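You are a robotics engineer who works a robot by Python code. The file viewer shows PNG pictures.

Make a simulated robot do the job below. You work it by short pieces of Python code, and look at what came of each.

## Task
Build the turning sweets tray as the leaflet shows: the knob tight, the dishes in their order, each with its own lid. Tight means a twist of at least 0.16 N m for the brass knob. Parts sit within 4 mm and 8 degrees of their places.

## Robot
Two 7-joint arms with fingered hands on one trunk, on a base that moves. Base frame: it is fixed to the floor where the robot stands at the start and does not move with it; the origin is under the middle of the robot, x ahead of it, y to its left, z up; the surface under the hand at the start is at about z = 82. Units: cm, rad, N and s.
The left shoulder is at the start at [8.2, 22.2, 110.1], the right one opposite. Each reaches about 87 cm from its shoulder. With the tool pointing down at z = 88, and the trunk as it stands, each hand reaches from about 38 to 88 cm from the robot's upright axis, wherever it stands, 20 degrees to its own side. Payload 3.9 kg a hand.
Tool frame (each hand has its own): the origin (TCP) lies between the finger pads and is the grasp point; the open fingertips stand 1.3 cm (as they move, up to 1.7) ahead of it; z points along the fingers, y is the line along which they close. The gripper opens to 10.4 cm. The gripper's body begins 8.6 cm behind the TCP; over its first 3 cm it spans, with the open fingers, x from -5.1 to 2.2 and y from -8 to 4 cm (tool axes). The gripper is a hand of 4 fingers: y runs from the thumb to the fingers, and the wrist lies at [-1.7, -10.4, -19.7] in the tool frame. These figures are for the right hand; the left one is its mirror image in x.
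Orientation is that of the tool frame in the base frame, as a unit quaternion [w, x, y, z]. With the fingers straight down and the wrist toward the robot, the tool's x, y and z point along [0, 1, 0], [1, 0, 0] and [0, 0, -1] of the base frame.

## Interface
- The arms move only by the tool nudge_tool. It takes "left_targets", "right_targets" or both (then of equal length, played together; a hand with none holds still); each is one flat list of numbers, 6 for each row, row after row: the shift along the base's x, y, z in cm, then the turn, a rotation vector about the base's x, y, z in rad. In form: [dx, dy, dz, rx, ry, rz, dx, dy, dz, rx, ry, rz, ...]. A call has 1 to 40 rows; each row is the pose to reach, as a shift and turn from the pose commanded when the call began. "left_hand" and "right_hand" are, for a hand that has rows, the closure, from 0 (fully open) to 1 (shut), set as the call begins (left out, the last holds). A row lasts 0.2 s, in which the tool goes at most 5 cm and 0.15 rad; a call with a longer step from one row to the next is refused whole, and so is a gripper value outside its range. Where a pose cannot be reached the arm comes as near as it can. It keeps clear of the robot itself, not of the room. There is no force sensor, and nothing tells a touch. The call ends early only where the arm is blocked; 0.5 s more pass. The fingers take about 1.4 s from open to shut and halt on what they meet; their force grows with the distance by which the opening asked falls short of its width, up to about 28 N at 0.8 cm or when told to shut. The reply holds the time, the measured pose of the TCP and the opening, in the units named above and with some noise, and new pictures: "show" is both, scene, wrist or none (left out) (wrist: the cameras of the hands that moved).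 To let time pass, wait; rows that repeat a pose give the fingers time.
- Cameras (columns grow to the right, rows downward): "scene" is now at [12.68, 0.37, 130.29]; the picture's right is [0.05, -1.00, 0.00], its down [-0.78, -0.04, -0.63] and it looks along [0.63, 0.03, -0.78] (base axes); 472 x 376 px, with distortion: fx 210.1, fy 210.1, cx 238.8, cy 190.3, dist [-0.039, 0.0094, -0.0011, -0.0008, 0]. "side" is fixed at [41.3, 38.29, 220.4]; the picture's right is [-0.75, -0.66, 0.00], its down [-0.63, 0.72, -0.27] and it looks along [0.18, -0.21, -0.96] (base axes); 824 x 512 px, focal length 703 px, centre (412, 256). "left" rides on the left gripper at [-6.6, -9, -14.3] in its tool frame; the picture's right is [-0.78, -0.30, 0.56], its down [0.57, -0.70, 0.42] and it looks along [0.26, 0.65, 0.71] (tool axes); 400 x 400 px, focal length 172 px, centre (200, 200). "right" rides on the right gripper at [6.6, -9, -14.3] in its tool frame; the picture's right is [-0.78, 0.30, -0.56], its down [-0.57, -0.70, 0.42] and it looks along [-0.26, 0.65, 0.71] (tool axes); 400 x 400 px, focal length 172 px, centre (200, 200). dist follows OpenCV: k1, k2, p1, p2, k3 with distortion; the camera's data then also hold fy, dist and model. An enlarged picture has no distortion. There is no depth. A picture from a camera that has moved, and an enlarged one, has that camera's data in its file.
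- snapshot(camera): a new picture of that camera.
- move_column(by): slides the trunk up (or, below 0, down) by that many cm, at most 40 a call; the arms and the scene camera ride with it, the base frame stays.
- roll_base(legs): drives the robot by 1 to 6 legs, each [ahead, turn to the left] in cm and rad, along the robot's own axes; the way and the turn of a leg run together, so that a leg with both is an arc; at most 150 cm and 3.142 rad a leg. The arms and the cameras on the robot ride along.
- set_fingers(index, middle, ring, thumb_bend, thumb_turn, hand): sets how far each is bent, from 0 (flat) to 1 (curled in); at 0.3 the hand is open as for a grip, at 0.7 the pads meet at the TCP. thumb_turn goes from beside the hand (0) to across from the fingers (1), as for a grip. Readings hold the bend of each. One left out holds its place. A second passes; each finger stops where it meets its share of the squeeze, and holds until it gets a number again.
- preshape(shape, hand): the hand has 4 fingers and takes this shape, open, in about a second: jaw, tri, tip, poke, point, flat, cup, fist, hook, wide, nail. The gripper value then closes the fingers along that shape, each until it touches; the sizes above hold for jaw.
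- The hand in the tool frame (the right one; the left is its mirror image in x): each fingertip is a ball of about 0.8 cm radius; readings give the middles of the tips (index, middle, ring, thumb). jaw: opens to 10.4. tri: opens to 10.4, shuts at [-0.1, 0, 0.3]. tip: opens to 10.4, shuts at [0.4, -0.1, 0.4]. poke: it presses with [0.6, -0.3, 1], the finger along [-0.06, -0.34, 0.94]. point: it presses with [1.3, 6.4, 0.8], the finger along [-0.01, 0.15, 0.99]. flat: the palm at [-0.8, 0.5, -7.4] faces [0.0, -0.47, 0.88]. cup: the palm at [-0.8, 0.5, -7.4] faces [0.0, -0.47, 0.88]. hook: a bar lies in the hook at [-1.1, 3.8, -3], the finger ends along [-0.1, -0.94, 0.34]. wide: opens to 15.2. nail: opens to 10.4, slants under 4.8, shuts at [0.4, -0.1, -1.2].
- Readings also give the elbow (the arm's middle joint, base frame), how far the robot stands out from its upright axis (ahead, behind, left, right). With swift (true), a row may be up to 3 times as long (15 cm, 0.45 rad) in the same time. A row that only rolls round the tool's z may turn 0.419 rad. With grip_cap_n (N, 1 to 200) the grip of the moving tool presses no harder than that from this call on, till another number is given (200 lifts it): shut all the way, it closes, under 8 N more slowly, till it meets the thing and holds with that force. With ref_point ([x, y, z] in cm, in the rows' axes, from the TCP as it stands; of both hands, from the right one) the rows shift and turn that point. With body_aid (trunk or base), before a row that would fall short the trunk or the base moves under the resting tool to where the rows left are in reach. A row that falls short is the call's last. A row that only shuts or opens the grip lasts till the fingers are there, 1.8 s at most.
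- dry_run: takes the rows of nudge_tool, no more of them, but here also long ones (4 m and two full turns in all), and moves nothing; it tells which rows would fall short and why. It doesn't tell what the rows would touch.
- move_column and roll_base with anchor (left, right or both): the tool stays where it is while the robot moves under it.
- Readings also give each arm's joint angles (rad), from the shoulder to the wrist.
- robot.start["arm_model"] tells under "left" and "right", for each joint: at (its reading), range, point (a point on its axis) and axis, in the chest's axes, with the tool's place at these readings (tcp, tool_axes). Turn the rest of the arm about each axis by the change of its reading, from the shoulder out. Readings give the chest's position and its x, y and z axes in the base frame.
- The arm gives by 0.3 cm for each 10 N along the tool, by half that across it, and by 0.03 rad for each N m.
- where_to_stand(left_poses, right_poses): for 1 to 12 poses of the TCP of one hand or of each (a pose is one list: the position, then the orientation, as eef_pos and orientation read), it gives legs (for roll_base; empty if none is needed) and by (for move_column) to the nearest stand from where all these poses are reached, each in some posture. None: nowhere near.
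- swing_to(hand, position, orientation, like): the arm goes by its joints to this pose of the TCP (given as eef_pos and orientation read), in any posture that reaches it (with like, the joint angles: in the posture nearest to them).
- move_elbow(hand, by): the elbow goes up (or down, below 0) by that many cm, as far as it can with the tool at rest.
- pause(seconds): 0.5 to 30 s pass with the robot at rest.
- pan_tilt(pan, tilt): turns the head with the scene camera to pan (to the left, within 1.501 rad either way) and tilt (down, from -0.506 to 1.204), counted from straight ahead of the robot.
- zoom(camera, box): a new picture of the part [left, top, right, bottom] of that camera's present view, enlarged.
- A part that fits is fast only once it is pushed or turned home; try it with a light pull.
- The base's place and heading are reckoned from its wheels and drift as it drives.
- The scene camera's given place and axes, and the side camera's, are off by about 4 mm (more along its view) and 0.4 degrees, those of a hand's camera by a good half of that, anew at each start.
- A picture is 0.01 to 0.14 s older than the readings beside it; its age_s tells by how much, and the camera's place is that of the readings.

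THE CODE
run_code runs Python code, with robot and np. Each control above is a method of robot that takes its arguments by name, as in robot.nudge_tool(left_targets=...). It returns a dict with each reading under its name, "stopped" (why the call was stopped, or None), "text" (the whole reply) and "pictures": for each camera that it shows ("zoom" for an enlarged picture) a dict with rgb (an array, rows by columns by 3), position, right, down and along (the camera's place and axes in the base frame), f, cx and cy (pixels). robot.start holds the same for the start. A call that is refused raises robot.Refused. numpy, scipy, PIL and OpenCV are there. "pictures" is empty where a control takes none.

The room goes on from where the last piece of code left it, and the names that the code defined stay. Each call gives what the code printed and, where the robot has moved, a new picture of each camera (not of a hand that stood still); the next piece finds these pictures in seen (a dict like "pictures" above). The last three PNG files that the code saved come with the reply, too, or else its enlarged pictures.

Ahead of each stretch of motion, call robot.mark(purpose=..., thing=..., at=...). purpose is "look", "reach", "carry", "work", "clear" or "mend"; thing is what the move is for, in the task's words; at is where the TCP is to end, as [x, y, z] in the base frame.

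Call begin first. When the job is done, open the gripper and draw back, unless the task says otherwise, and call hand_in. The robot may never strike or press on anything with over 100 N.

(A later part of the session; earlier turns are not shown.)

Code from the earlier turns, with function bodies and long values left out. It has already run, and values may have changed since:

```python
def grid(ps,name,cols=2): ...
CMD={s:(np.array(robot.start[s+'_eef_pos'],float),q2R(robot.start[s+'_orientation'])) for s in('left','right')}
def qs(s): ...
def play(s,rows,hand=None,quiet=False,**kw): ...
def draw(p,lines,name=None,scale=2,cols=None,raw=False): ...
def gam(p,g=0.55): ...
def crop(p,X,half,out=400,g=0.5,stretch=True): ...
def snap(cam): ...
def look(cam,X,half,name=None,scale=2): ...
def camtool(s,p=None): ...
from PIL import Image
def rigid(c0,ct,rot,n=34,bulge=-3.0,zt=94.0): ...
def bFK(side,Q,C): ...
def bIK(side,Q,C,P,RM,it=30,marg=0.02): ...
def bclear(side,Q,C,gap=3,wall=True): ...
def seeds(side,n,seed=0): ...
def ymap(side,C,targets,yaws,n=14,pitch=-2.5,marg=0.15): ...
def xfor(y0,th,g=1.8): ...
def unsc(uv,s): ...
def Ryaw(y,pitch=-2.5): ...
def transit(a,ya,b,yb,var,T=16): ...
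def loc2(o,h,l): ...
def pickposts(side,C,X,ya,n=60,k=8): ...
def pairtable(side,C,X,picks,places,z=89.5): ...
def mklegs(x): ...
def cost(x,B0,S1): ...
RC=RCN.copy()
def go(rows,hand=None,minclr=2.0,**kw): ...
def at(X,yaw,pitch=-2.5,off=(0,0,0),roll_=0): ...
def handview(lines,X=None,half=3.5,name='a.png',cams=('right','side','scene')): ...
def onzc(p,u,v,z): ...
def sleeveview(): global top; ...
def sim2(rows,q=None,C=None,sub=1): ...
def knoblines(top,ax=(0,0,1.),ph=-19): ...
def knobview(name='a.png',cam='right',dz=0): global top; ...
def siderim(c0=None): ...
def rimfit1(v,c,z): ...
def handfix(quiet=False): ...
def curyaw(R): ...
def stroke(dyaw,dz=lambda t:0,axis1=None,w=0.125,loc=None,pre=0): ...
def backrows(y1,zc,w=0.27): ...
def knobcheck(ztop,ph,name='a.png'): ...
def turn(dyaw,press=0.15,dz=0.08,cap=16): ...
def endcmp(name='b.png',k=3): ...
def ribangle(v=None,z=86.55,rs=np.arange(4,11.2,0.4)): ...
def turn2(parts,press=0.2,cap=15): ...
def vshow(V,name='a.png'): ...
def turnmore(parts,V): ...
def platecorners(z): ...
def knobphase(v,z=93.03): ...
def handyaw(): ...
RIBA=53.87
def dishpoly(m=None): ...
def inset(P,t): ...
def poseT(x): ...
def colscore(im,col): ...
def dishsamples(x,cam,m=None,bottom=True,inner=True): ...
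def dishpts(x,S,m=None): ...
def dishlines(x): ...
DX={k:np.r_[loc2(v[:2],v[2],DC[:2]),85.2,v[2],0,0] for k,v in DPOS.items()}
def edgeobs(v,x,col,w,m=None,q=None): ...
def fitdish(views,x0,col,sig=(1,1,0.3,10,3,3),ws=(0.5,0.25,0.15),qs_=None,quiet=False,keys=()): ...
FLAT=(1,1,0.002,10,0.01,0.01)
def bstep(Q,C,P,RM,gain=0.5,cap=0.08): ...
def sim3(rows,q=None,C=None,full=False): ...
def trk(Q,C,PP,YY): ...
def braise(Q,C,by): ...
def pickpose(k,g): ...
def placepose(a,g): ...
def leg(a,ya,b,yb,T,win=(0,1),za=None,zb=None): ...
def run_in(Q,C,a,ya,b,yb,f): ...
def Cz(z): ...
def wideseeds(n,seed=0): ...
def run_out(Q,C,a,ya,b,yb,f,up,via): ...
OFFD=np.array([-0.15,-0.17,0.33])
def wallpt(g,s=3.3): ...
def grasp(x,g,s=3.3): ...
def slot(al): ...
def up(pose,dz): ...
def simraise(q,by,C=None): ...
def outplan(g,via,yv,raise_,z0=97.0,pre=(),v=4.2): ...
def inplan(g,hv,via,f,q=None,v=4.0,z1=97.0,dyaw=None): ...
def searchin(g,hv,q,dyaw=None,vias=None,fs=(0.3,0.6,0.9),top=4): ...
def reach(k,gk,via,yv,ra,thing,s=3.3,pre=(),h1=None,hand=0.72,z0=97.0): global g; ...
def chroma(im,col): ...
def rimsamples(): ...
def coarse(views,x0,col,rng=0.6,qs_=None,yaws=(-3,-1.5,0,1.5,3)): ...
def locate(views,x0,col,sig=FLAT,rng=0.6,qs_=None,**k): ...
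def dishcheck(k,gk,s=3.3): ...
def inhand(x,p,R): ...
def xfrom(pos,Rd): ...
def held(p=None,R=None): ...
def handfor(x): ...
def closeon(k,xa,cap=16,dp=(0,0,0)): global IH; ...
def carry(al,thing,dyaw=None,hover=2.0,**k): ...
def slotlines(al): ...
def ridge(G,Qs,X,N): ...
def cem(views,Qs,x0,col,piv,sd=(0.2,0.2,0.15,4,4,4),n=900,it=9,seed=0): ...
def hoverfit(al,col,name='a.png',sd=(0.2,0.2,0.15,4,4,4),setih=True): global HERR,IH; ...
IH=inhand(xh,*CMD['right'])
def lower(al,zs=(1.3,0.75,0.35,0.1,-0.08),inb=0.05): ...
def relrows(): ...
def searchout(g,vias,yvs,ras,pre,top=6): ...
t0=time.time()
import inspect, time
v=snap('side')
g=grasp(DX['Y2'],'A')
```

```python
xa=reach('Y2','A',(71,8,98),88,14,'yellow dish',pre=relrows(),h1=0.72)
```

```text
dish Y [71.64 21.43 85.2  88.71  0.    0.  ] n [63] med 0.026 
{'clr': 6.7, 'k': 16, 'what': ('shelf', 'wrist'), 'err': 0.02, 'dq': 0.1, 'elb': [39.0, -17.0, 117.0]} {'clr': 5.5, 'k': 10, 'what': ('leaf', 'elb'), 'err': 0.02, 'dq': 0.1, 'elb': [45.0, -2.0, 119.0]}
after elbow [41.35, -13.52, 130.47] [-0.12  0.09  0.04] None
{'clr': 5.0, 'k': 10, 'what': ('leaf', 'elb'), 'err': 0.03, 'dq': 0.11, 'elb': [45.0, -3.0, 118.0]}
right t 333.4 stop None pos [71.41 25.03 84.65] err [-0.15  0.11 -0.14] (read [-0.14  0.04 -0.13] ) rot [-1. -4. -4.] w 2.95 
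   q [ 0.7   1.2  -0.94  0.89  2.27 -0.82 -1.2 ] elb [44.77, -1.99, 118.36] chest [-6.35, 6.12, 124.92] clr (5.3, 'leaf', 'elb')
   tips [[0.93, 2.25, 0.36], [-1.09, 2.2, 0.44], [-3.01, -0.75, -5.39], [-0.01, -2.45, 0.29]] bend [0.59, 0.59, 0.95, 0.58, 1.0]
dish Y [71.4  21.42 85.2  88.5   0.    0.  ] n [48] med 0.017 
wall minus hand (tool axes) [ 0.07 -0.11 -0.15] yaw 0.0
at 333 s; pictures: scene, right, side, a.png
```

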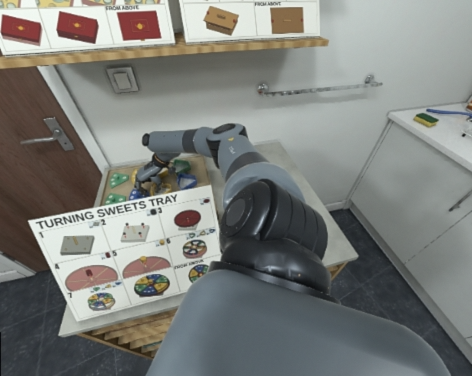

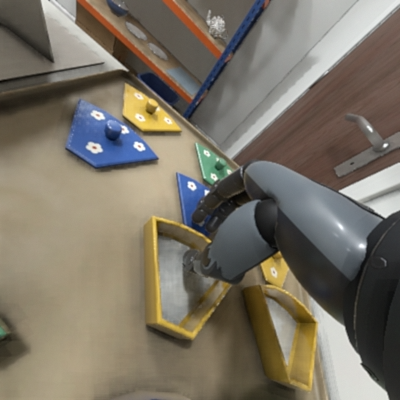

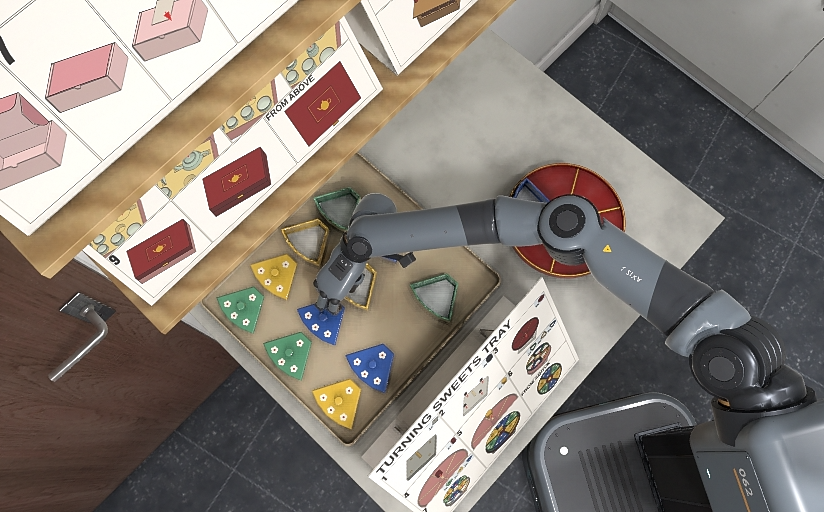

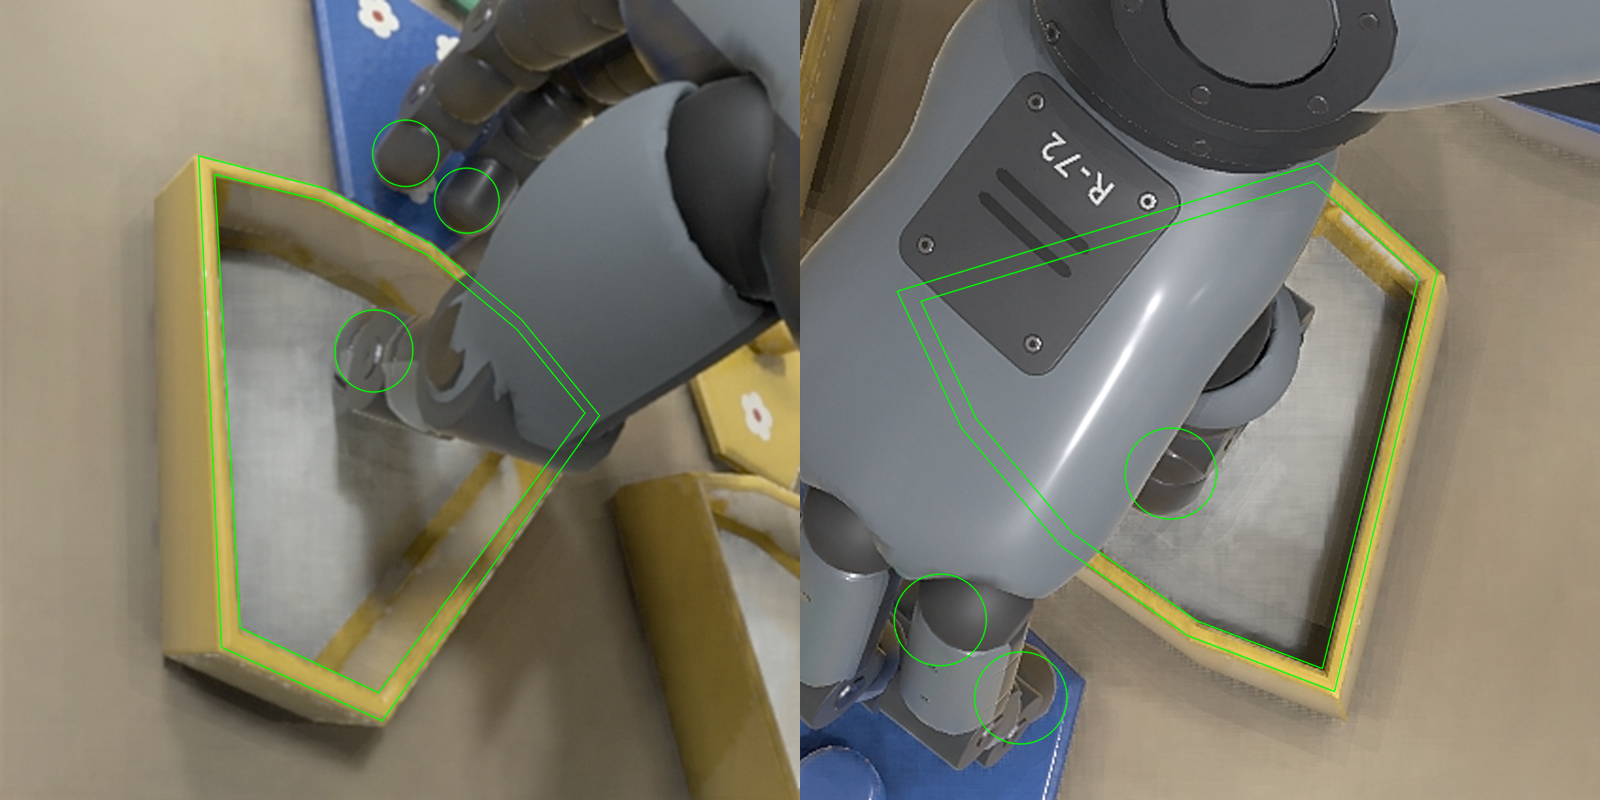

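```python
def closeon(k,xa,cap=16,dp=(0,0,0),nh=3):
    global IH
    p,R=CMD['right']; play('right',[(p+dp,R)]*nh,hand=1,grip_cap_n=cap)
    v=look('right',xa[:3],7.5); xb=locate([v],xa,k[0],rng=0.5); IH=inhand(xb,*camtool('right',v)); print('moved by',xb[:4]-xa[:4],'in hand',IH[0]); 
    draw(gam(v,.75),dishlines(xb)[:2],'a.png',scale=2); return v,xb
v,xb=closeon('Y2',xa)
hv=handfor(slot(83.87)+[0,0,3,0,0,0]); print(hv[0],curyaw(hv[1]))
rows=searchin(CMD['right'],hv,qs('right'),top=4)
```

```text
right t 335.5 stop None pos [71.45 25.02 84.69] err [-0.12  0.1  -0.1 ] (read [-0.11  0.04 -0.09] ) rot [-1. -4. -4.] w 0.18 
   q [ 0.7   1.2  -0.94  0.89  2.27 -0.82 -1.2 ] elb [44.77, -1.99, 118.36] chest [-6.34, 6.12, 124.92] clr (5.4, 'leaf', 'elb')
   tips [[0.78, 0.71, 0.33], [-1.1, 0.53, 0.31], [-2.98, -0.66, -5.98], [0.0, -0.76, 0.17]] bend [0.71, 0.71, 0.99, 0.68, 1.0]
dish Y [71.32 21.56 85.2  86.39  0.    0.  ] n [42] med 0.017 
moved by [-0.08  0.14  0.   -2.11] in hand [ 0.03 -3.41 -0.81]
[49.54 -4.66 91.41] 85.96323854079073
     in (68, -8, 96) 0.3 21 {'clr': 6.2, 'k': 0, 'what': ('leaf', 'elb'), 'err': 0.03, 'dq': 0.44, 'elb': [17.0, -28.0, 112.0]} [-0.9   0.62  0.82  2.13  1.67 -1.26 -1.03]
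     in (68, -8, 96) 0.6 21 {'clr': 6.2, 'k': 0, 'what': ('leaf', 'elb'), 'err': 0.03, 'dq': 0.47, 'elb': [17.0, -28.0, 112.0]} [-0.9   0.62  0.82  2.13  1.67 -1.26 -1.03]
     in (68, -8, 96) 0.9 21 {'clr': 6.2, 'k': 0, 'what': ('leaf', 'elb'), 'err': 0.03, 'dq': 0.5, 'elb': [17.0, -28.0, 112.0]} [-0.9   0.62  0.82  2.13  1.67 -1.26 -1.03]
     in (66, -14, 96) 0.3 22 {'clr': 6.3, 'k': 0, 'what': ('leaf', 'elb'), 'err': 0.03, 'dq': 0.58, 'elb': [17.0, -28.0, 112.0]} [-0.9   0.62  0.82  2.13  1.67 -1.26 -1.03]
at 335 s; pictures: scene, right, side, a.png
```

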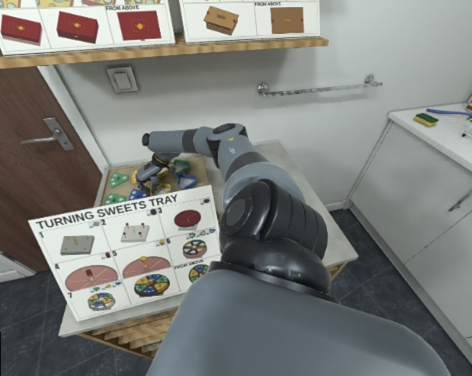

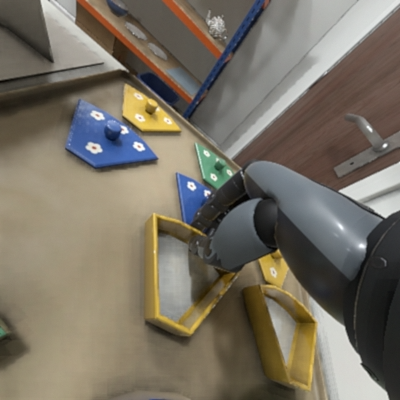

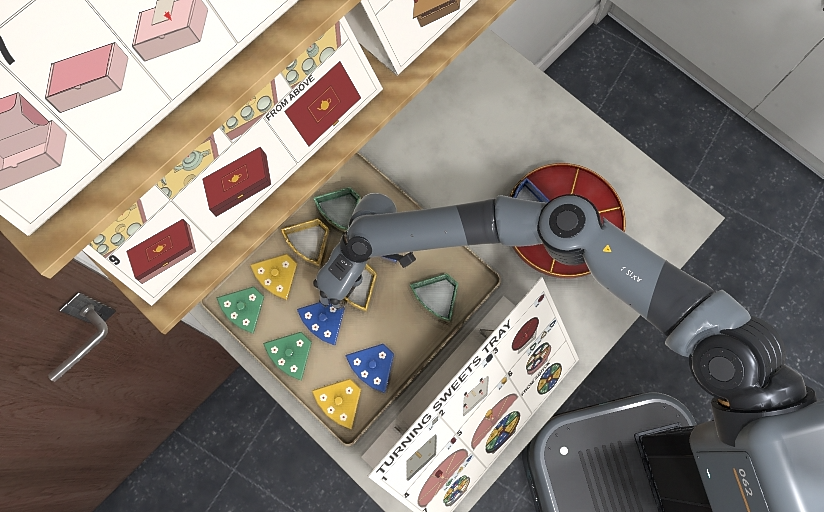

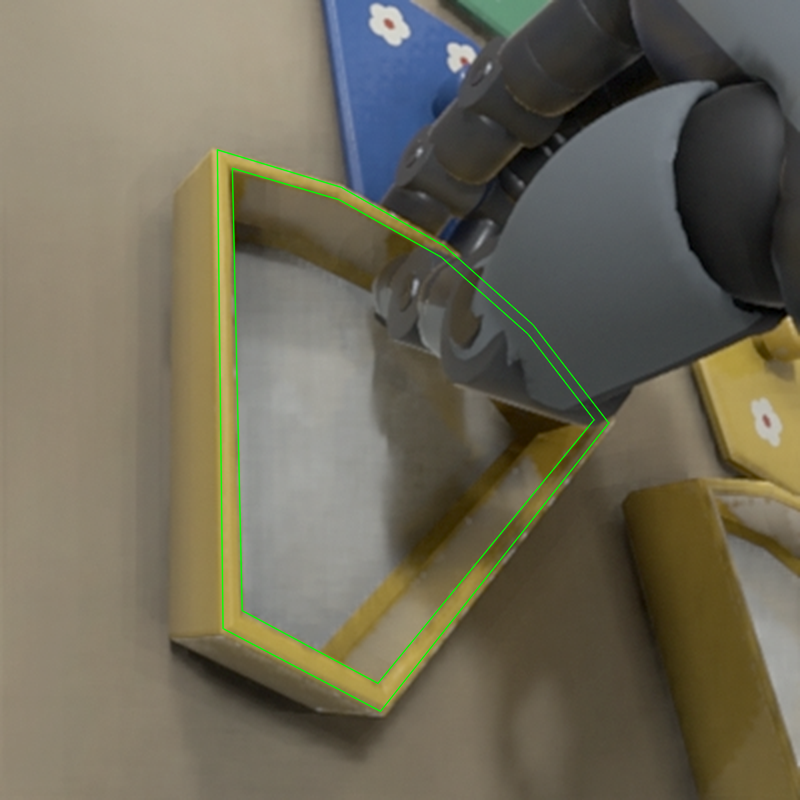

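```python
carry(83.87,'yellow dish',hover=3.0)
print('rib',ribangle())
x=hoverfit(83.87,'Y')
```

```text
in (68, -8, 96) 0.3 21 {'clr': 6.2, 'k': 0, 'what': ('leaf', 'elb'), 'err': 0.03, 'dq': 0.44, 'elb': [17.0, -28.0, 112.0]} [-0.9   0.62  0.82  2.13  1.67 -1.26 -1.03]
right t 340.3 stop None pos [49.46 -4.44 91.48] err [-0.09  0.22  0.07] (read [-0.16  0.16  0.05] ) rot [-1.  4. -0.] w 0.12 
   q [-0.99  0.71  0.8   2.12  1.75 -1.16 -1.04] elb [17.03, -28.93, 114.54] chest [-6.34, 6.1, 124.9] clr (9.6, 'leaf', 'fing')
   tips [[0.71, 0.51, 0.27], [-1.1, 0.53, 0.31], [-3.0, -0.37, -6.51], [-0.05, -0.91, 0.19]] bend [0.71, 0.71, 1.0, 0.68, 1.0]
rib 53.96756107678485
coarse [49.03 -7.96 91.63 82.59  5.47 -2.2 ] 104.2
dish Y [49.02 -7.97 91.64 83.46  7.44 -2.26] n [44, 26] med 0.014 
predicted [49.18 -7.89 91.99 83.87 -0.04  0.21] slot [49.26 -8.11 88.92 83.87  0.    0.  ] hand vs cmd [-0.09  0.22  0.07]
at 340 s; pictures: scene, right, side, a.png
```

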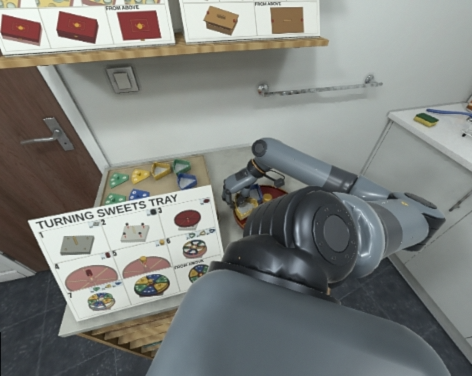

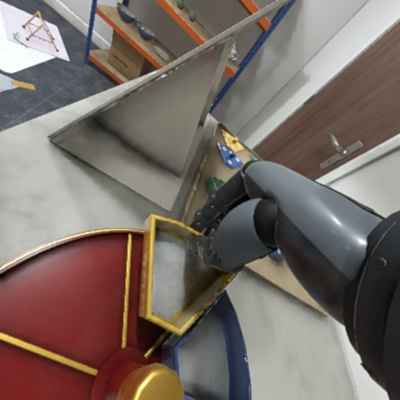

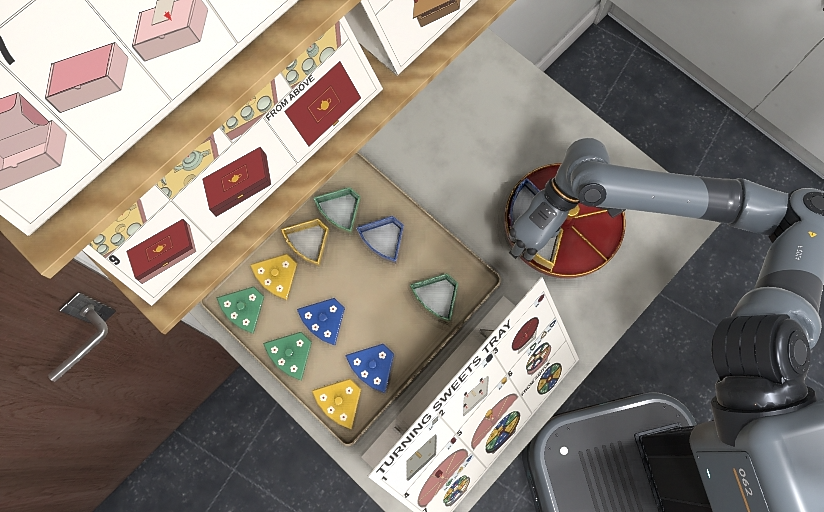

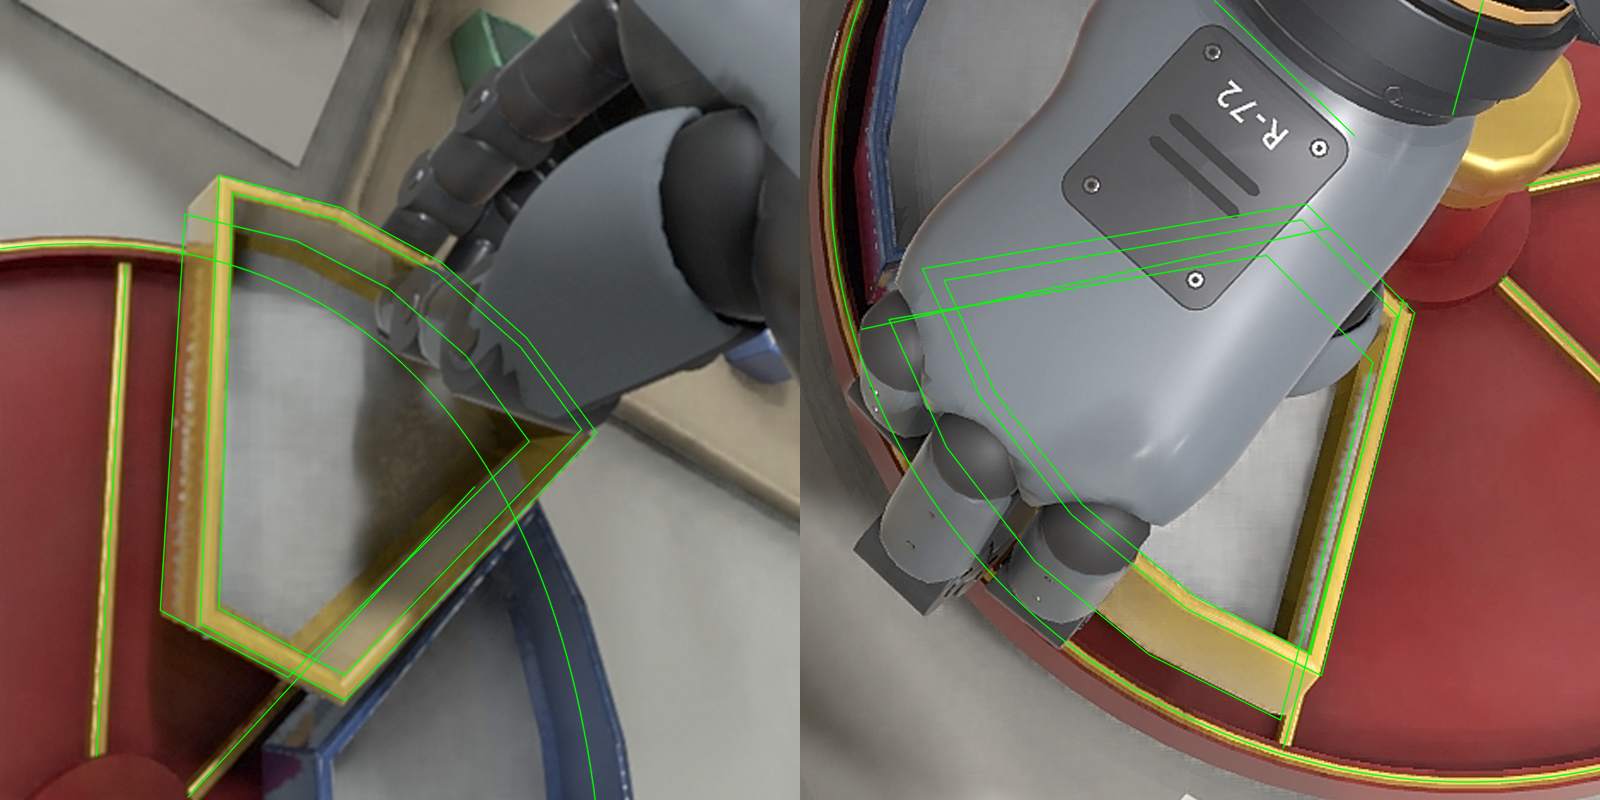

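```python
p,R=handfor(slot(83.87)); T=np.array([[0.71, 0.51, 0.27], [-1.1, 0.53, 0.31],[-0.05, -0.91, 0.19]])
W=p+HERR+R.apply(T); print(W, np.hypot(*(W[:,:2]-RC[:2]).T), R.apply([0,0,1]), p+HERR+R.apply([0,0.7,1.3]))
c=look('right',CMD['right'][0],3.5); c2=look('scene',CMD['right'][0],7)
grid([draw(gam(c,.6),[],scale=2),draw(crop(c2,CMD['right'][0],7,800,.7,False),dishlines(x),scale=1)],'a.png',2)
```

```text
[[48.97 -4.09 88.03]
 [50.78 -4.19 87.94]
 [49.64 -5.55 88.16]] [11.79 11.91 10.39] [-0.03 -0.04 -1.  ] [49.66 -3.99 86.98]
at 340 s; pictures: a.png
```

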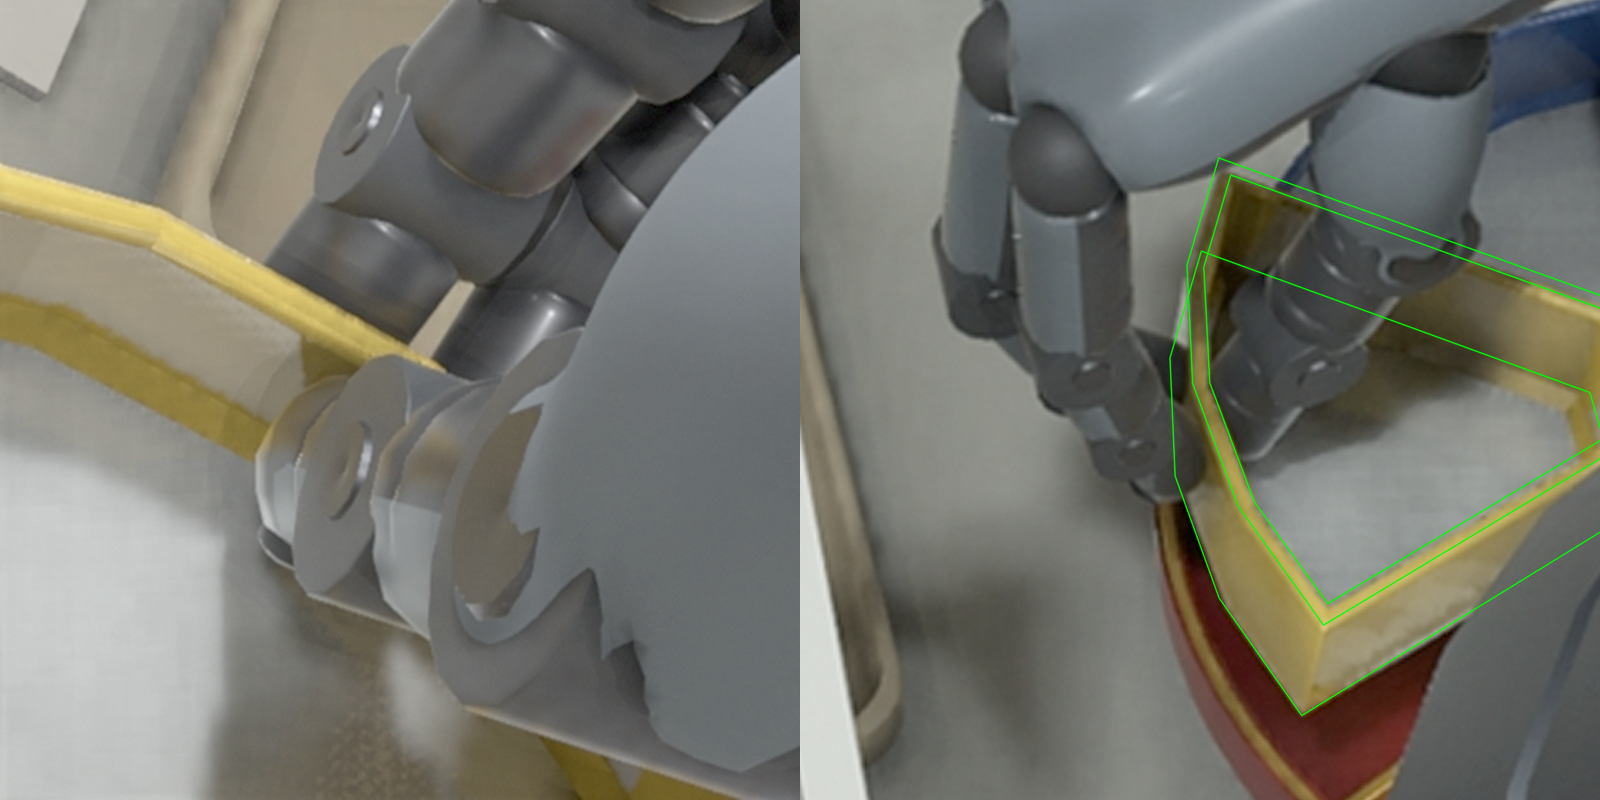

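```python
RIBA=53.92
lower(83.92,zs=(1.6,0.95,0.5,0.2,0.05))
x=hoverfit(83.92,'Y',setih=False); print('rib',ribangle())
```

```text
right t 341.9 stop None pos [49.66 -4.81 88.24] err [-0.06  0.1  -0.05] (read [-0.04  0.    0.22] ) rot [ 1. -1.  0.] w 0.11 
   q [-0.88  0.69  0.71  2.1   1.54 -1.25 -0.96] elb [18.49, -27.49, 111.48] chest [-6.37, 6.11, 124.87] clr (9.4, 'leaf', 'wrist')
   tips [[0.71, 0.51, 0.27], [-1.13, 0.44, 0.26], [-3.03, -0.46, -6.44], [-0.05, -0.91, 0.19]] bend [0.71, 0.71, 1.0, 0.68, 1.0]
coarse [49.15 -8.23 88.93 83.88 -0.26 -1.69] 110.7
dish Y [49.08 -8.25 89.12 84.4  -1.91  0.11] n [50, 30] med 0.023 
predicted [49.12 -7.98 88.91 83.95  0.06 -0.04] slot [49.26 -8.11 88.92 83.92  0.    0.  ] hand vs cmd [-0.13  0.18 -0.06]
rib 53.14195488757406
at 342 s; pictures: scene, right, side, a.png
```

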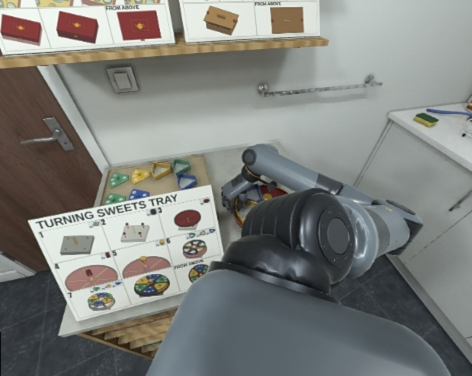

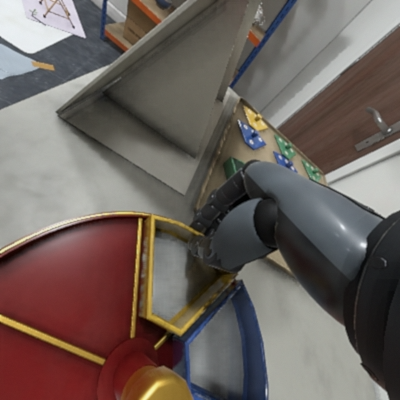

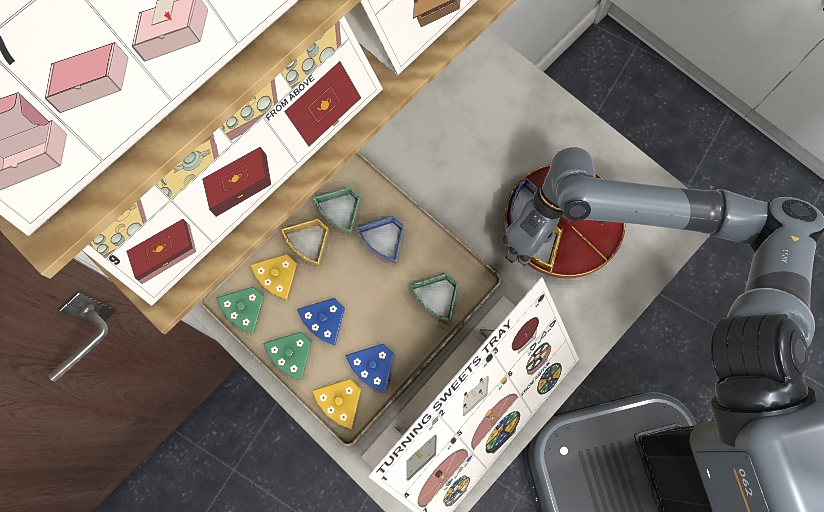

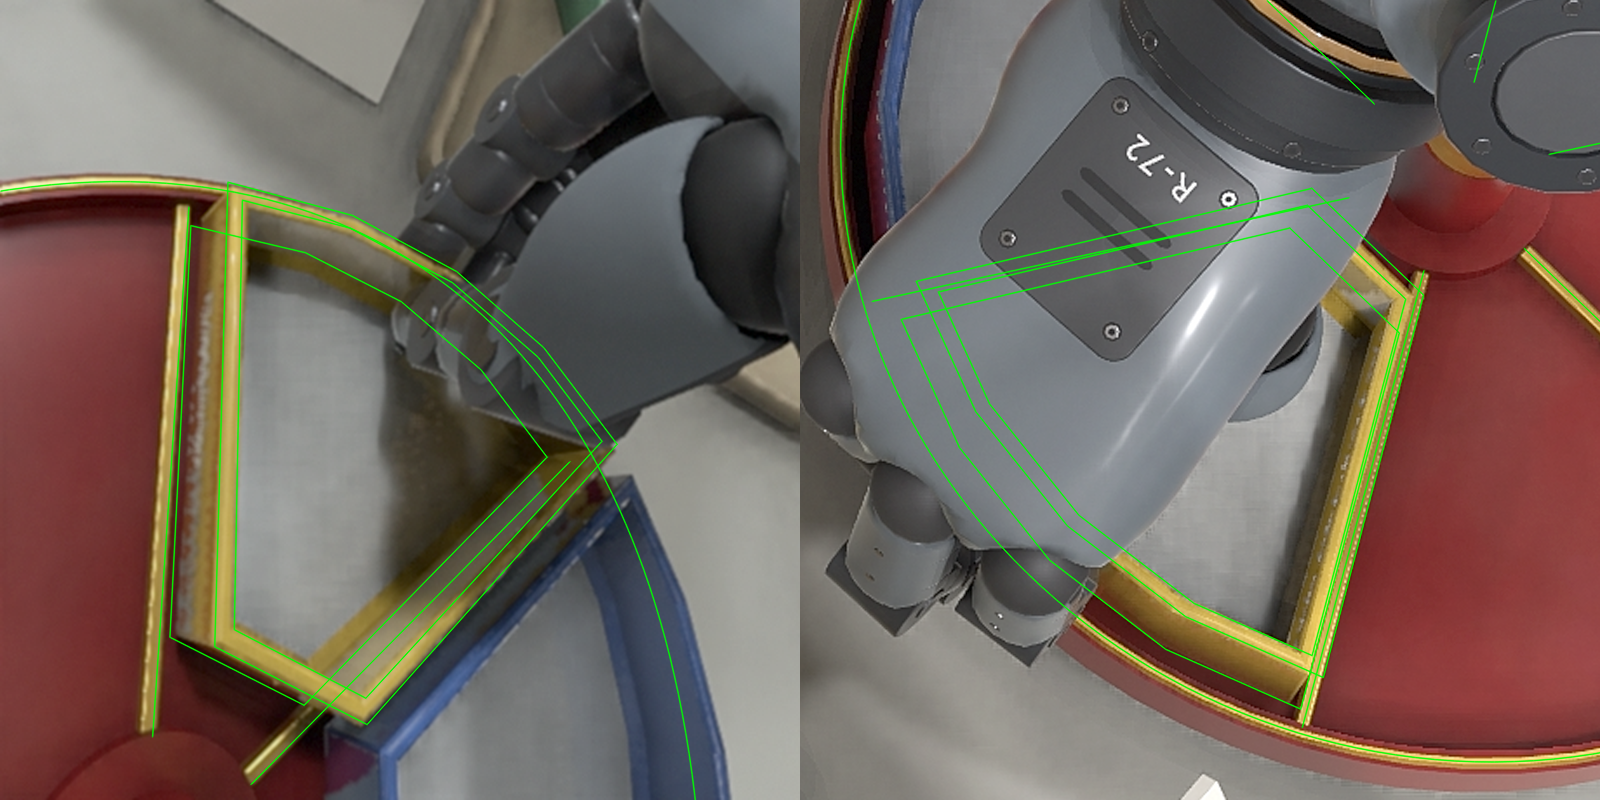

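```python
for s in (2.7,3.3):
    g=grasp(DX['G1'],'L',s); print(s,g[0],curyaw(g[1]))
g=grasp(DX['G1'],'L',3.0)
pre=[(CMD['right'][0]+[0,0,z],CMD['right'][1]) for z in(0.02,0.2,1.0)]
res=searchout(g,[(64,-2,97),(70,0,97),(76,4,96),(79,8,95)],[120,150,180,207],[0,6],pre,top=8)
# finger room next to B1
T,_=poseT(DX['B1']); P=T(np.c_[dishpoly(),np.zeros(len(dishpoly()))]); print(P[:,:2].round(1).tolist())
for s in (2.7,3.0,3.3):
    g=grasp(DX['G1'],'L',s); print(s,(g[0]+g[1].apply([[0.93,2.25,0.36],[-1.09,2.2,0.44],[0,-2.45,0.29]])).round(2).tolist())
```

```text
2.7 [82.14  9.9  84.59] 28.301274311447266
3.3 [81.86 10.43 84.59] 28.301274311447266
7.1 (64, -2, 97) 180 0 7.1 [45.0, -7.0, 123.0] {'clr': 7.1, 'k': 43, 'what': ('wall', 'fing'), 'err': 0.03, 'dq': 0.45, 'elb': [45.0, -7.0, 123.0]} [ 0.76  1.46 -1.6   1.12  1.24 -0.1   0.89]
6.8 (64, -2, 97) 120 6 6.8 [37.0, -19.0, 116.0] {'clr': 6.8, 'k': 0, 'what': ('shelf', 'wrist'), 'err': 0.01, 'dq': 0.29, 'elb': [42.0, -11.0, 116.0]} [ 0.25  1.28 -0.61  1.09  1.15 -0.43  0.46]
6.7 (64, -2, 97) 120 0 6.7 [40.0, -9.0, 109.0] {'clr': 6.7, 'k': 27, 'what': ('wall', 'fing'), 'err': 0.02, 'dq': 0.21, 'elb': [40.0, -9.0, 109.0]} [ 0.17  0.97 -0.02  1.05  0.87 -0.69  0.16]
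6.7 (64, -2, 97) 150 0 6.7 [42.0, -11.0, 117.0] {'clr': 6.7, 'k': 13, 'what': ('shelf', 'wrist'), 'err': 0.03, 'dq': 0.3, 'elb': [42.0, -11.0, 117.0]} [ 0.27  1.3  -0.66  1.1   1.16 -0.41  0.48]
6.7 (64, -2, 97) 150 6 6.7 [42.0, -15.0, 122.0] {'clr': 7.3, 'k': 0, 'what': ('shelf', 'fore'), 'err': 0.02, 'dq': 0.4, 'elb': [44.0, -9.0, 122.0]} [ 0.61  1.44 -1.34  1.12  1.27 -0.18  0.75]
6.4 (70, 0, 97) 120 0 6.4 [40.0, -10.0, 111.0] {'clr': 6.4, 'k': 10, 'what': ('shelf', 'wrist'), 'err': 0.03, 'dq': 0.34, 'elb': [40.0, -10.0, 111.0]} [ 0.17  1.06 -0.18  1.06  0.96 -0.62  0.25]
6.3 (70, 0, 97) 120 6 6.3 [42.0, -12.0, 119.0] {'clr': 6.7, 'k': 0, 'what': ('shelf', 'wrist'), 'err': 0.02, 'dq': 0.41, 'elb': [44.0, -8.0, 122.0]} [ 0.64  1.45 -1.38  1.12  1.27 -0.17  0.77]
1.5999999999999996 (64, -2, 97) 180 6 7.3 [44.0, -11.0, 125.0] {'clr': 6.6, 'k': 26, 'what': ('wall', 'fing'), 'err': 0.11, 'dq': 0.46, 'elb': [45.0, -7.0, 123.0]} [ 0.84  1.45 -1.75  1.11  1.13 -0.04  1.06]
[[75.3, 6.0], [79.2, 12.7], [76.7, 13.7], [73.9, 14.1], [71.2, 13.8], [68.6, 12.8], [72.4, 6.0]]
2.7 [[83.7, 11.8, 84.43], [84.62, 10.0, 84.35], [80.02, 8.75, 84.09]]
3.0 [[83.56, 12.06, 84.43], [84.48, 10.26, 84.35], [79.87, 9.02, 84.09]]
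3.3 [[83.42, 12.32, 84.43], [84.34, 10.53, 84.35], [79.73, 9.28, 84.09]]
at 342 s; pictures: none, as the robot has not moved
```

```python
g=grasp(DX['G1'],'L',3.2)
res=searchout(g,[(62,-2,97),(66,1,97),(72,4,96)],[45,60,75],[0],pre,top=9)
for via,yv in [((66,1,97),60),((62,-2,97),70)]:
    r1,r2,q,i1,i2=outplan(g,via,yv,0,pre=pre); print(len(r1),i1)
    IH0=inhand(DX['G1'],*g); IH_=IH; IH=IH0; hv=handfor(slot(143.9)+[0,0,3,0,0,0]); IH=IH_; searchin(g,hv,q,top=2)
```

```text
6.1 (72, 4, 96) 75 0 6.1 [39.0, -8.0, 108.0] {'clr': 6.1, 'k': 22, 'what': ('wall', 'fing'), 'err': 0.02, 'dq': 0.17, 'elb': [39.0, -8.0, 108.0]} [ 0.18  0.92  0.05  1.05  0.81 -0.73  0.12]
5.9 (66, 1, 97) 75 0 5.9 [39.0, -8.0, 108.0] {'clr': 5.9, 'k': 20, 'what': ('wall', 'fing'), 'err': 0.02, 'dq': 0.16, 'elb': [39.0, -8.0, 108.0]} [ 0.19  0.91  0.07  1.05  0.8  -0.74  0.11]
5.9 (72, 4, 96) 60 0 5.9 [39.0, -8.0, 108.0] {'clr': 5.9, 'k': 20, 'what': ('wall', 'fing'), 'err': 0.02, 'dq': 0.16, 'elb': [39.0, -8.0, 108.0]} [ 0.19  0.9   0.07  1.05  0.8  -0.74  0.11]
5.8 (72, 4, 96) 45 0 5.8 [39.0, -8.0, 108.0] {'clr': 5.8, 'k': 19, 'what': ('wall', 'fing'), 'err': 0.02, 'dq': 0.14, 'elb': [39.0, -8.0, 108.0]} [ 0.19  0.9   0.09  1.05  0.79 -0.75  0.1 ]
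5.7 (62, -2, 97) 75 0 5.7 [39.0, -8.0, 108.0] {'clr': 5.7, 'k': 19, 'what': ('wall', 'fing'), 'err': 0.02, 'dq': 0.16, 'elb': [39.0, -8.0, 108.0]} [ 0.19  0.89  0.09  1.05  0.79 -0.75  0.1 ]
5.7 (66, 1, 97) 60 0 5.7 [39.0, -8.0, 108.0] {'clr': 5.7, 'k': 19, 'what': ('wall', 'fing'), 'err': 0.02, 'dq': 0.14, 'elb': [39.0, -8.0, 108.0]} [ 0.19  0.89  0.09  1.05  0.79 -0.75  0.1 ]
5.6 (66, 1, 97) 45 0 5.6 [39.0, -8.0, 108.0] {'clr': 5.6, 'k': 20, 'what': ('wall', 'fing'), 'err': 0.02, 'dq': 0.16, 'elb': [39.0, -8.0, 108.0]} [ 0.19  0.88  0.1   1.05  0.78 -0.75  0.09]
5.5 (62, -2, 97) 60 0 5.5 [39.0, -7.0, 108.0] {'clr': 5.5, 'k': 20, 'what': ('wall', 'fing'), 'err': 0.02, 'dq': 0.14, 'elb': [39.0, -7.0, 108.0]} [ 0.19  0.88  0.11  1.04  0.77 -0.76  0.08]
5.3 (62, -2, 97) 45 0 5.3 [39.0, -7.0, 108.0] {'clr': 5.3, 'k': 22, 'what': ('wall', 'fing'), 'err': 0.02, 'dq': 0.16, 'elb': [39.0, -7.0, 108.0]} [ 0.2   0.87  0.13  1.04  0.76 -0.77  0.07]
20 {'clr': 5.7, 'k': 19, 'what': ('wall', 'fing'), 'err': 0.02, 'dq': 0.14, 'elb': [39.0, -8.0, 108.0]}
     in (60, 0, 96) 0.9 20 {'clr': 6.1, 'k': 0, 'what': ('wall', 'fing'), 'err': 0.03, 'dq': 0.15, 'elb': [7.0, -23.0, 107.0]} [-0.88  0.19  1.09  2.2   1.62 -1.64 -1.24]
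     in (68, -8, 96) 0.3 20 {'clr': 6.1, 'k': 0, 'what': ('wall', 'fing'), 'err': 0.02, 'dq': 0.16, 'elb': [7.0, -23.0, 107.0]} [-0.88  0.19  1.09  2.2   1.62 -1.64 -1.24]
20 {'clr': 5.6, 'k': 19, 'what': ('wall', 'fing'), 'err': 0.02, 'dq': 0.15, 'elb': [39.0, -8.0, 108.0]}
     in (60, 0, 96) 0.9 20 {'clr': 6.0, 'k': 0, 'what': ('wall', 'fing'), 'err': 0.03, 'dq': 0.15, 'elb': [7.0, -23.0, 107.0]} [-0.88  0.19  1.09  2.2   1.62 -1.64 -1.24]
     in (64, -4, 96) 0.6 20 {'clr': 6.0, 'k': 0, 'what': ('wall', 'fing'), 'err': 0.01, 'dq': 0.16, 'elb': [7.0, -23.0, 107.0]} [-0.88  0.19  1.09  2.2   1.62 -1.64 -1.24]
at 342 s; pictures: none, as the robot has not moved
```

```python
xa=reach('G1','L',(67,2.5,96),56,0,'green dish',s=3.2,pre=pre,hand=0.73,z0=96.0)
print('rib',ribangle())
vs=look('side',RC,14); 
for al,c in((23.9,'B'),(83.9,'Y')): 
    x=fitdish([vs],slot(al),c,sig=FLAT); print(al,x[:2]-slot(al)[:2],x[3]-al)
Image.fromarray(vs['rgb']).save('b.png')
```

```text
dish G [84.82 11.73 85.2  88.38 -0.   -0.  ] n [57] med 0.006 
{'clr': 5.6, 'k': 19, 'what': ('wall', 'fing'), 'err': 0.02, 'dq': 0.14, 'elb': [39.0, -8.0, 108.0]} {'clr': 5.6, 'k': 19, 'what': ('wall', 'fing'), 'err': 0.02, 'dq': 0.14, 'elb': [39.0, -8.0, 108.0]}
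right t 347.3 stop None pos [81.97 10.47 84.53] err [ 0.06  0.13 -0.06] (read [-0.09  0.11 -0.01] ) rot [-0.  2.  6.] w 2.91 
   q [ 0.2   0.87  0.13  1.03  0.77 -0.77  0.06] elb [38.57, -6.92, 107.65] chest [-6.43, 6.06, 124.88] clr (3.9, 'wall', 'fing')
   tips [[0.96, 2.1, 0.42], [-1.11, 2.15, 0.45], [-3.02, -0.68, -5.42], [0.05, -2.31, 0.15]] bend [0.59, 0.59, 0.95, 0.58, 1.0]
dish G [84.69 11.78 85.2  88.92 -0.   -0.  ] n [29] med 0.011 
wall minus hand (tool axes) [-0.   -0.2  -0.08] yaw 0.2
rib 53.7997937420871
dish B [ 55.54 -12.85  88.92  23.64   0.    -0.  ] n [38] med 0.03 
23.9 [-0.02 -0.14] -0.2558102318109192
dish Y [49.21 -8.17 88.92 87.89 -0.    0.  ] n [14] med 0.017 
83.9 [-0.05 -0.05] 3.989412858181595
at 347 s; pictures: scene, right, side, a.png, b.png
```

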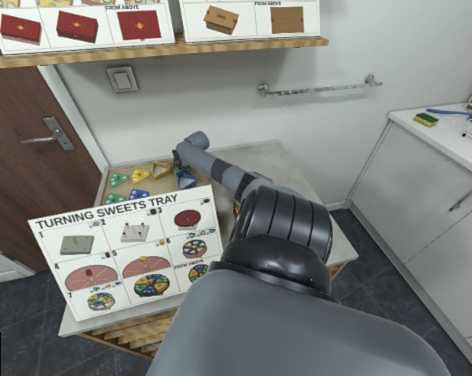

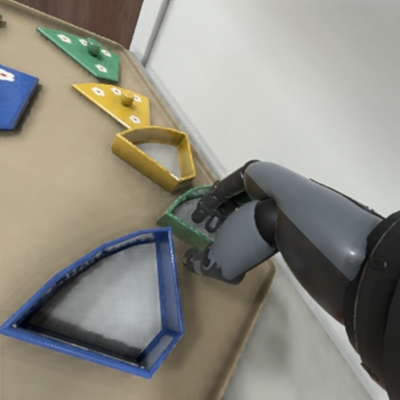

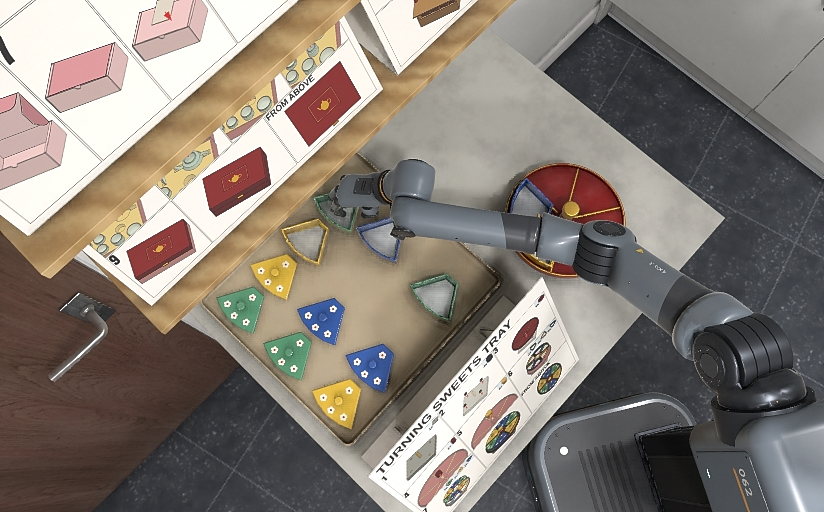

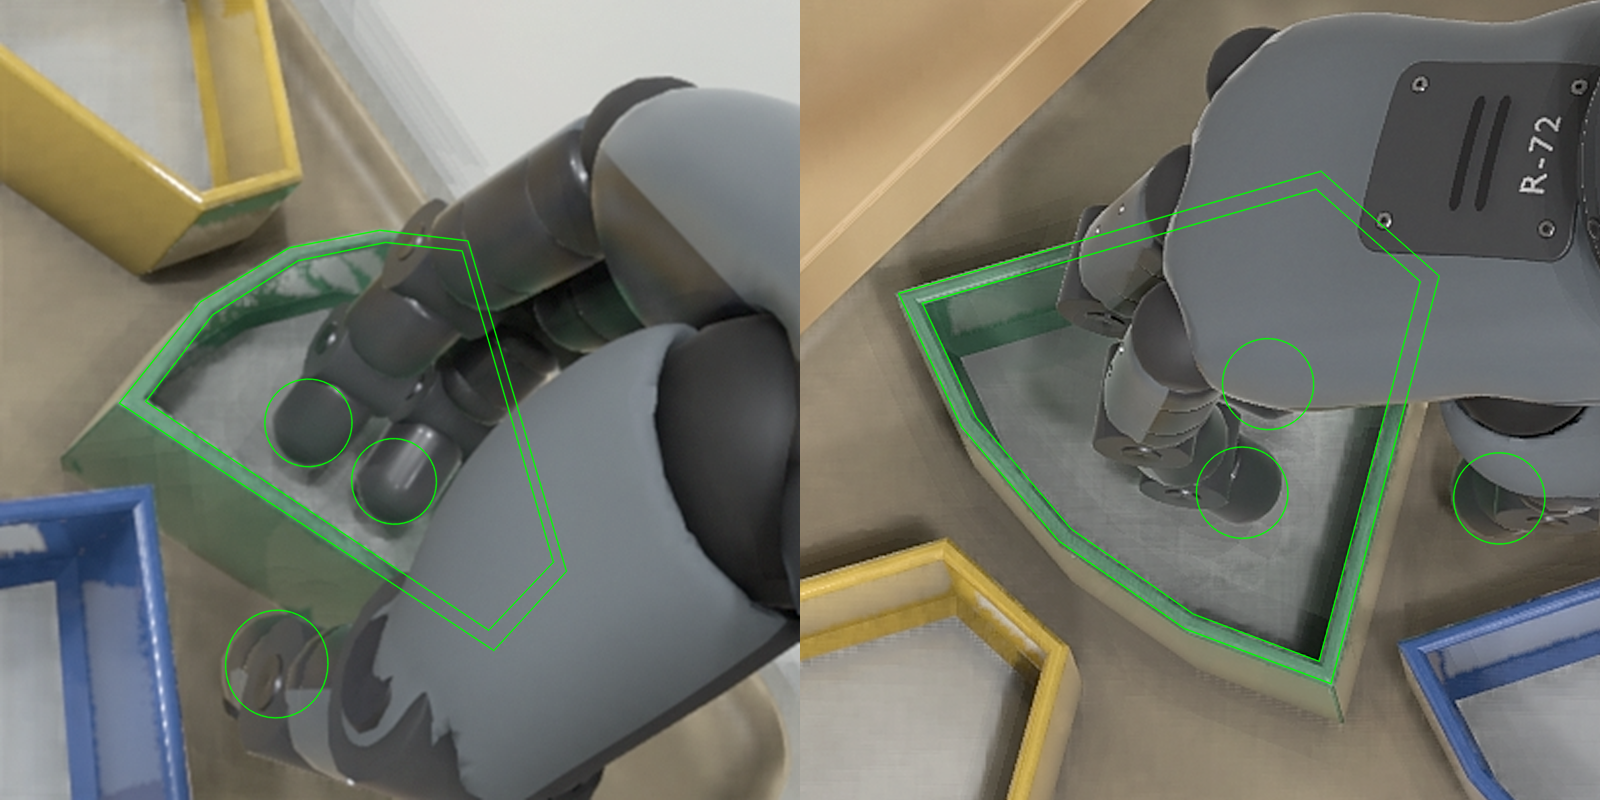

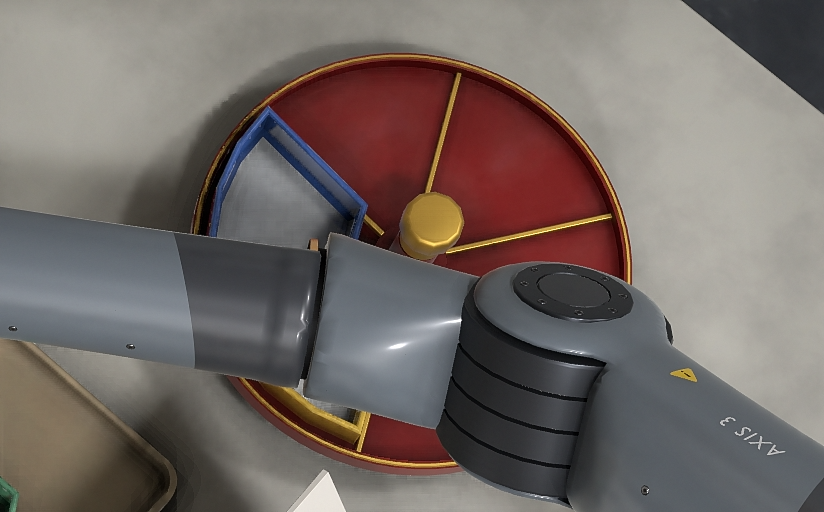

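```python
v,xb=closeon('G1',xa,dp=CMD['right'][1].apply([0,-0.1,0]))
```

```text
right t 348.4 stop None pos [81.96 10.45 84.45] err [ 0.14  0.16 -0.14] (read [ 0.09  0.12 -0.01] ) rot [1. 0. 3.] w 0.72 
   q [ 0.2   0.87  0.13  1.04  0.77 -0.77  0.06] elb [38.3, -7.14, 107.27] chest [-6.44, 6.06, 124.88] clr (4.0, 'wall', 'fing')
   tips [[0.87, 0.92, 0.4], [-1.15, 0.87, 0.41], [-3.02, -0.68, -5.42], [-0.02, -1.45, 0.28]] bend [0.69, 0.69, 0.95, 0.65, 1.0]
dish G [84.76 11.78 85.2  88.63 -0.   -0.  ] n [31] med 0.015 
moved by [ 0.08 -0.   -0.   -0.29] in hand [-0.16  3.15 -0.48]
at 348 s; pictures: scene, right, side, a.png
```

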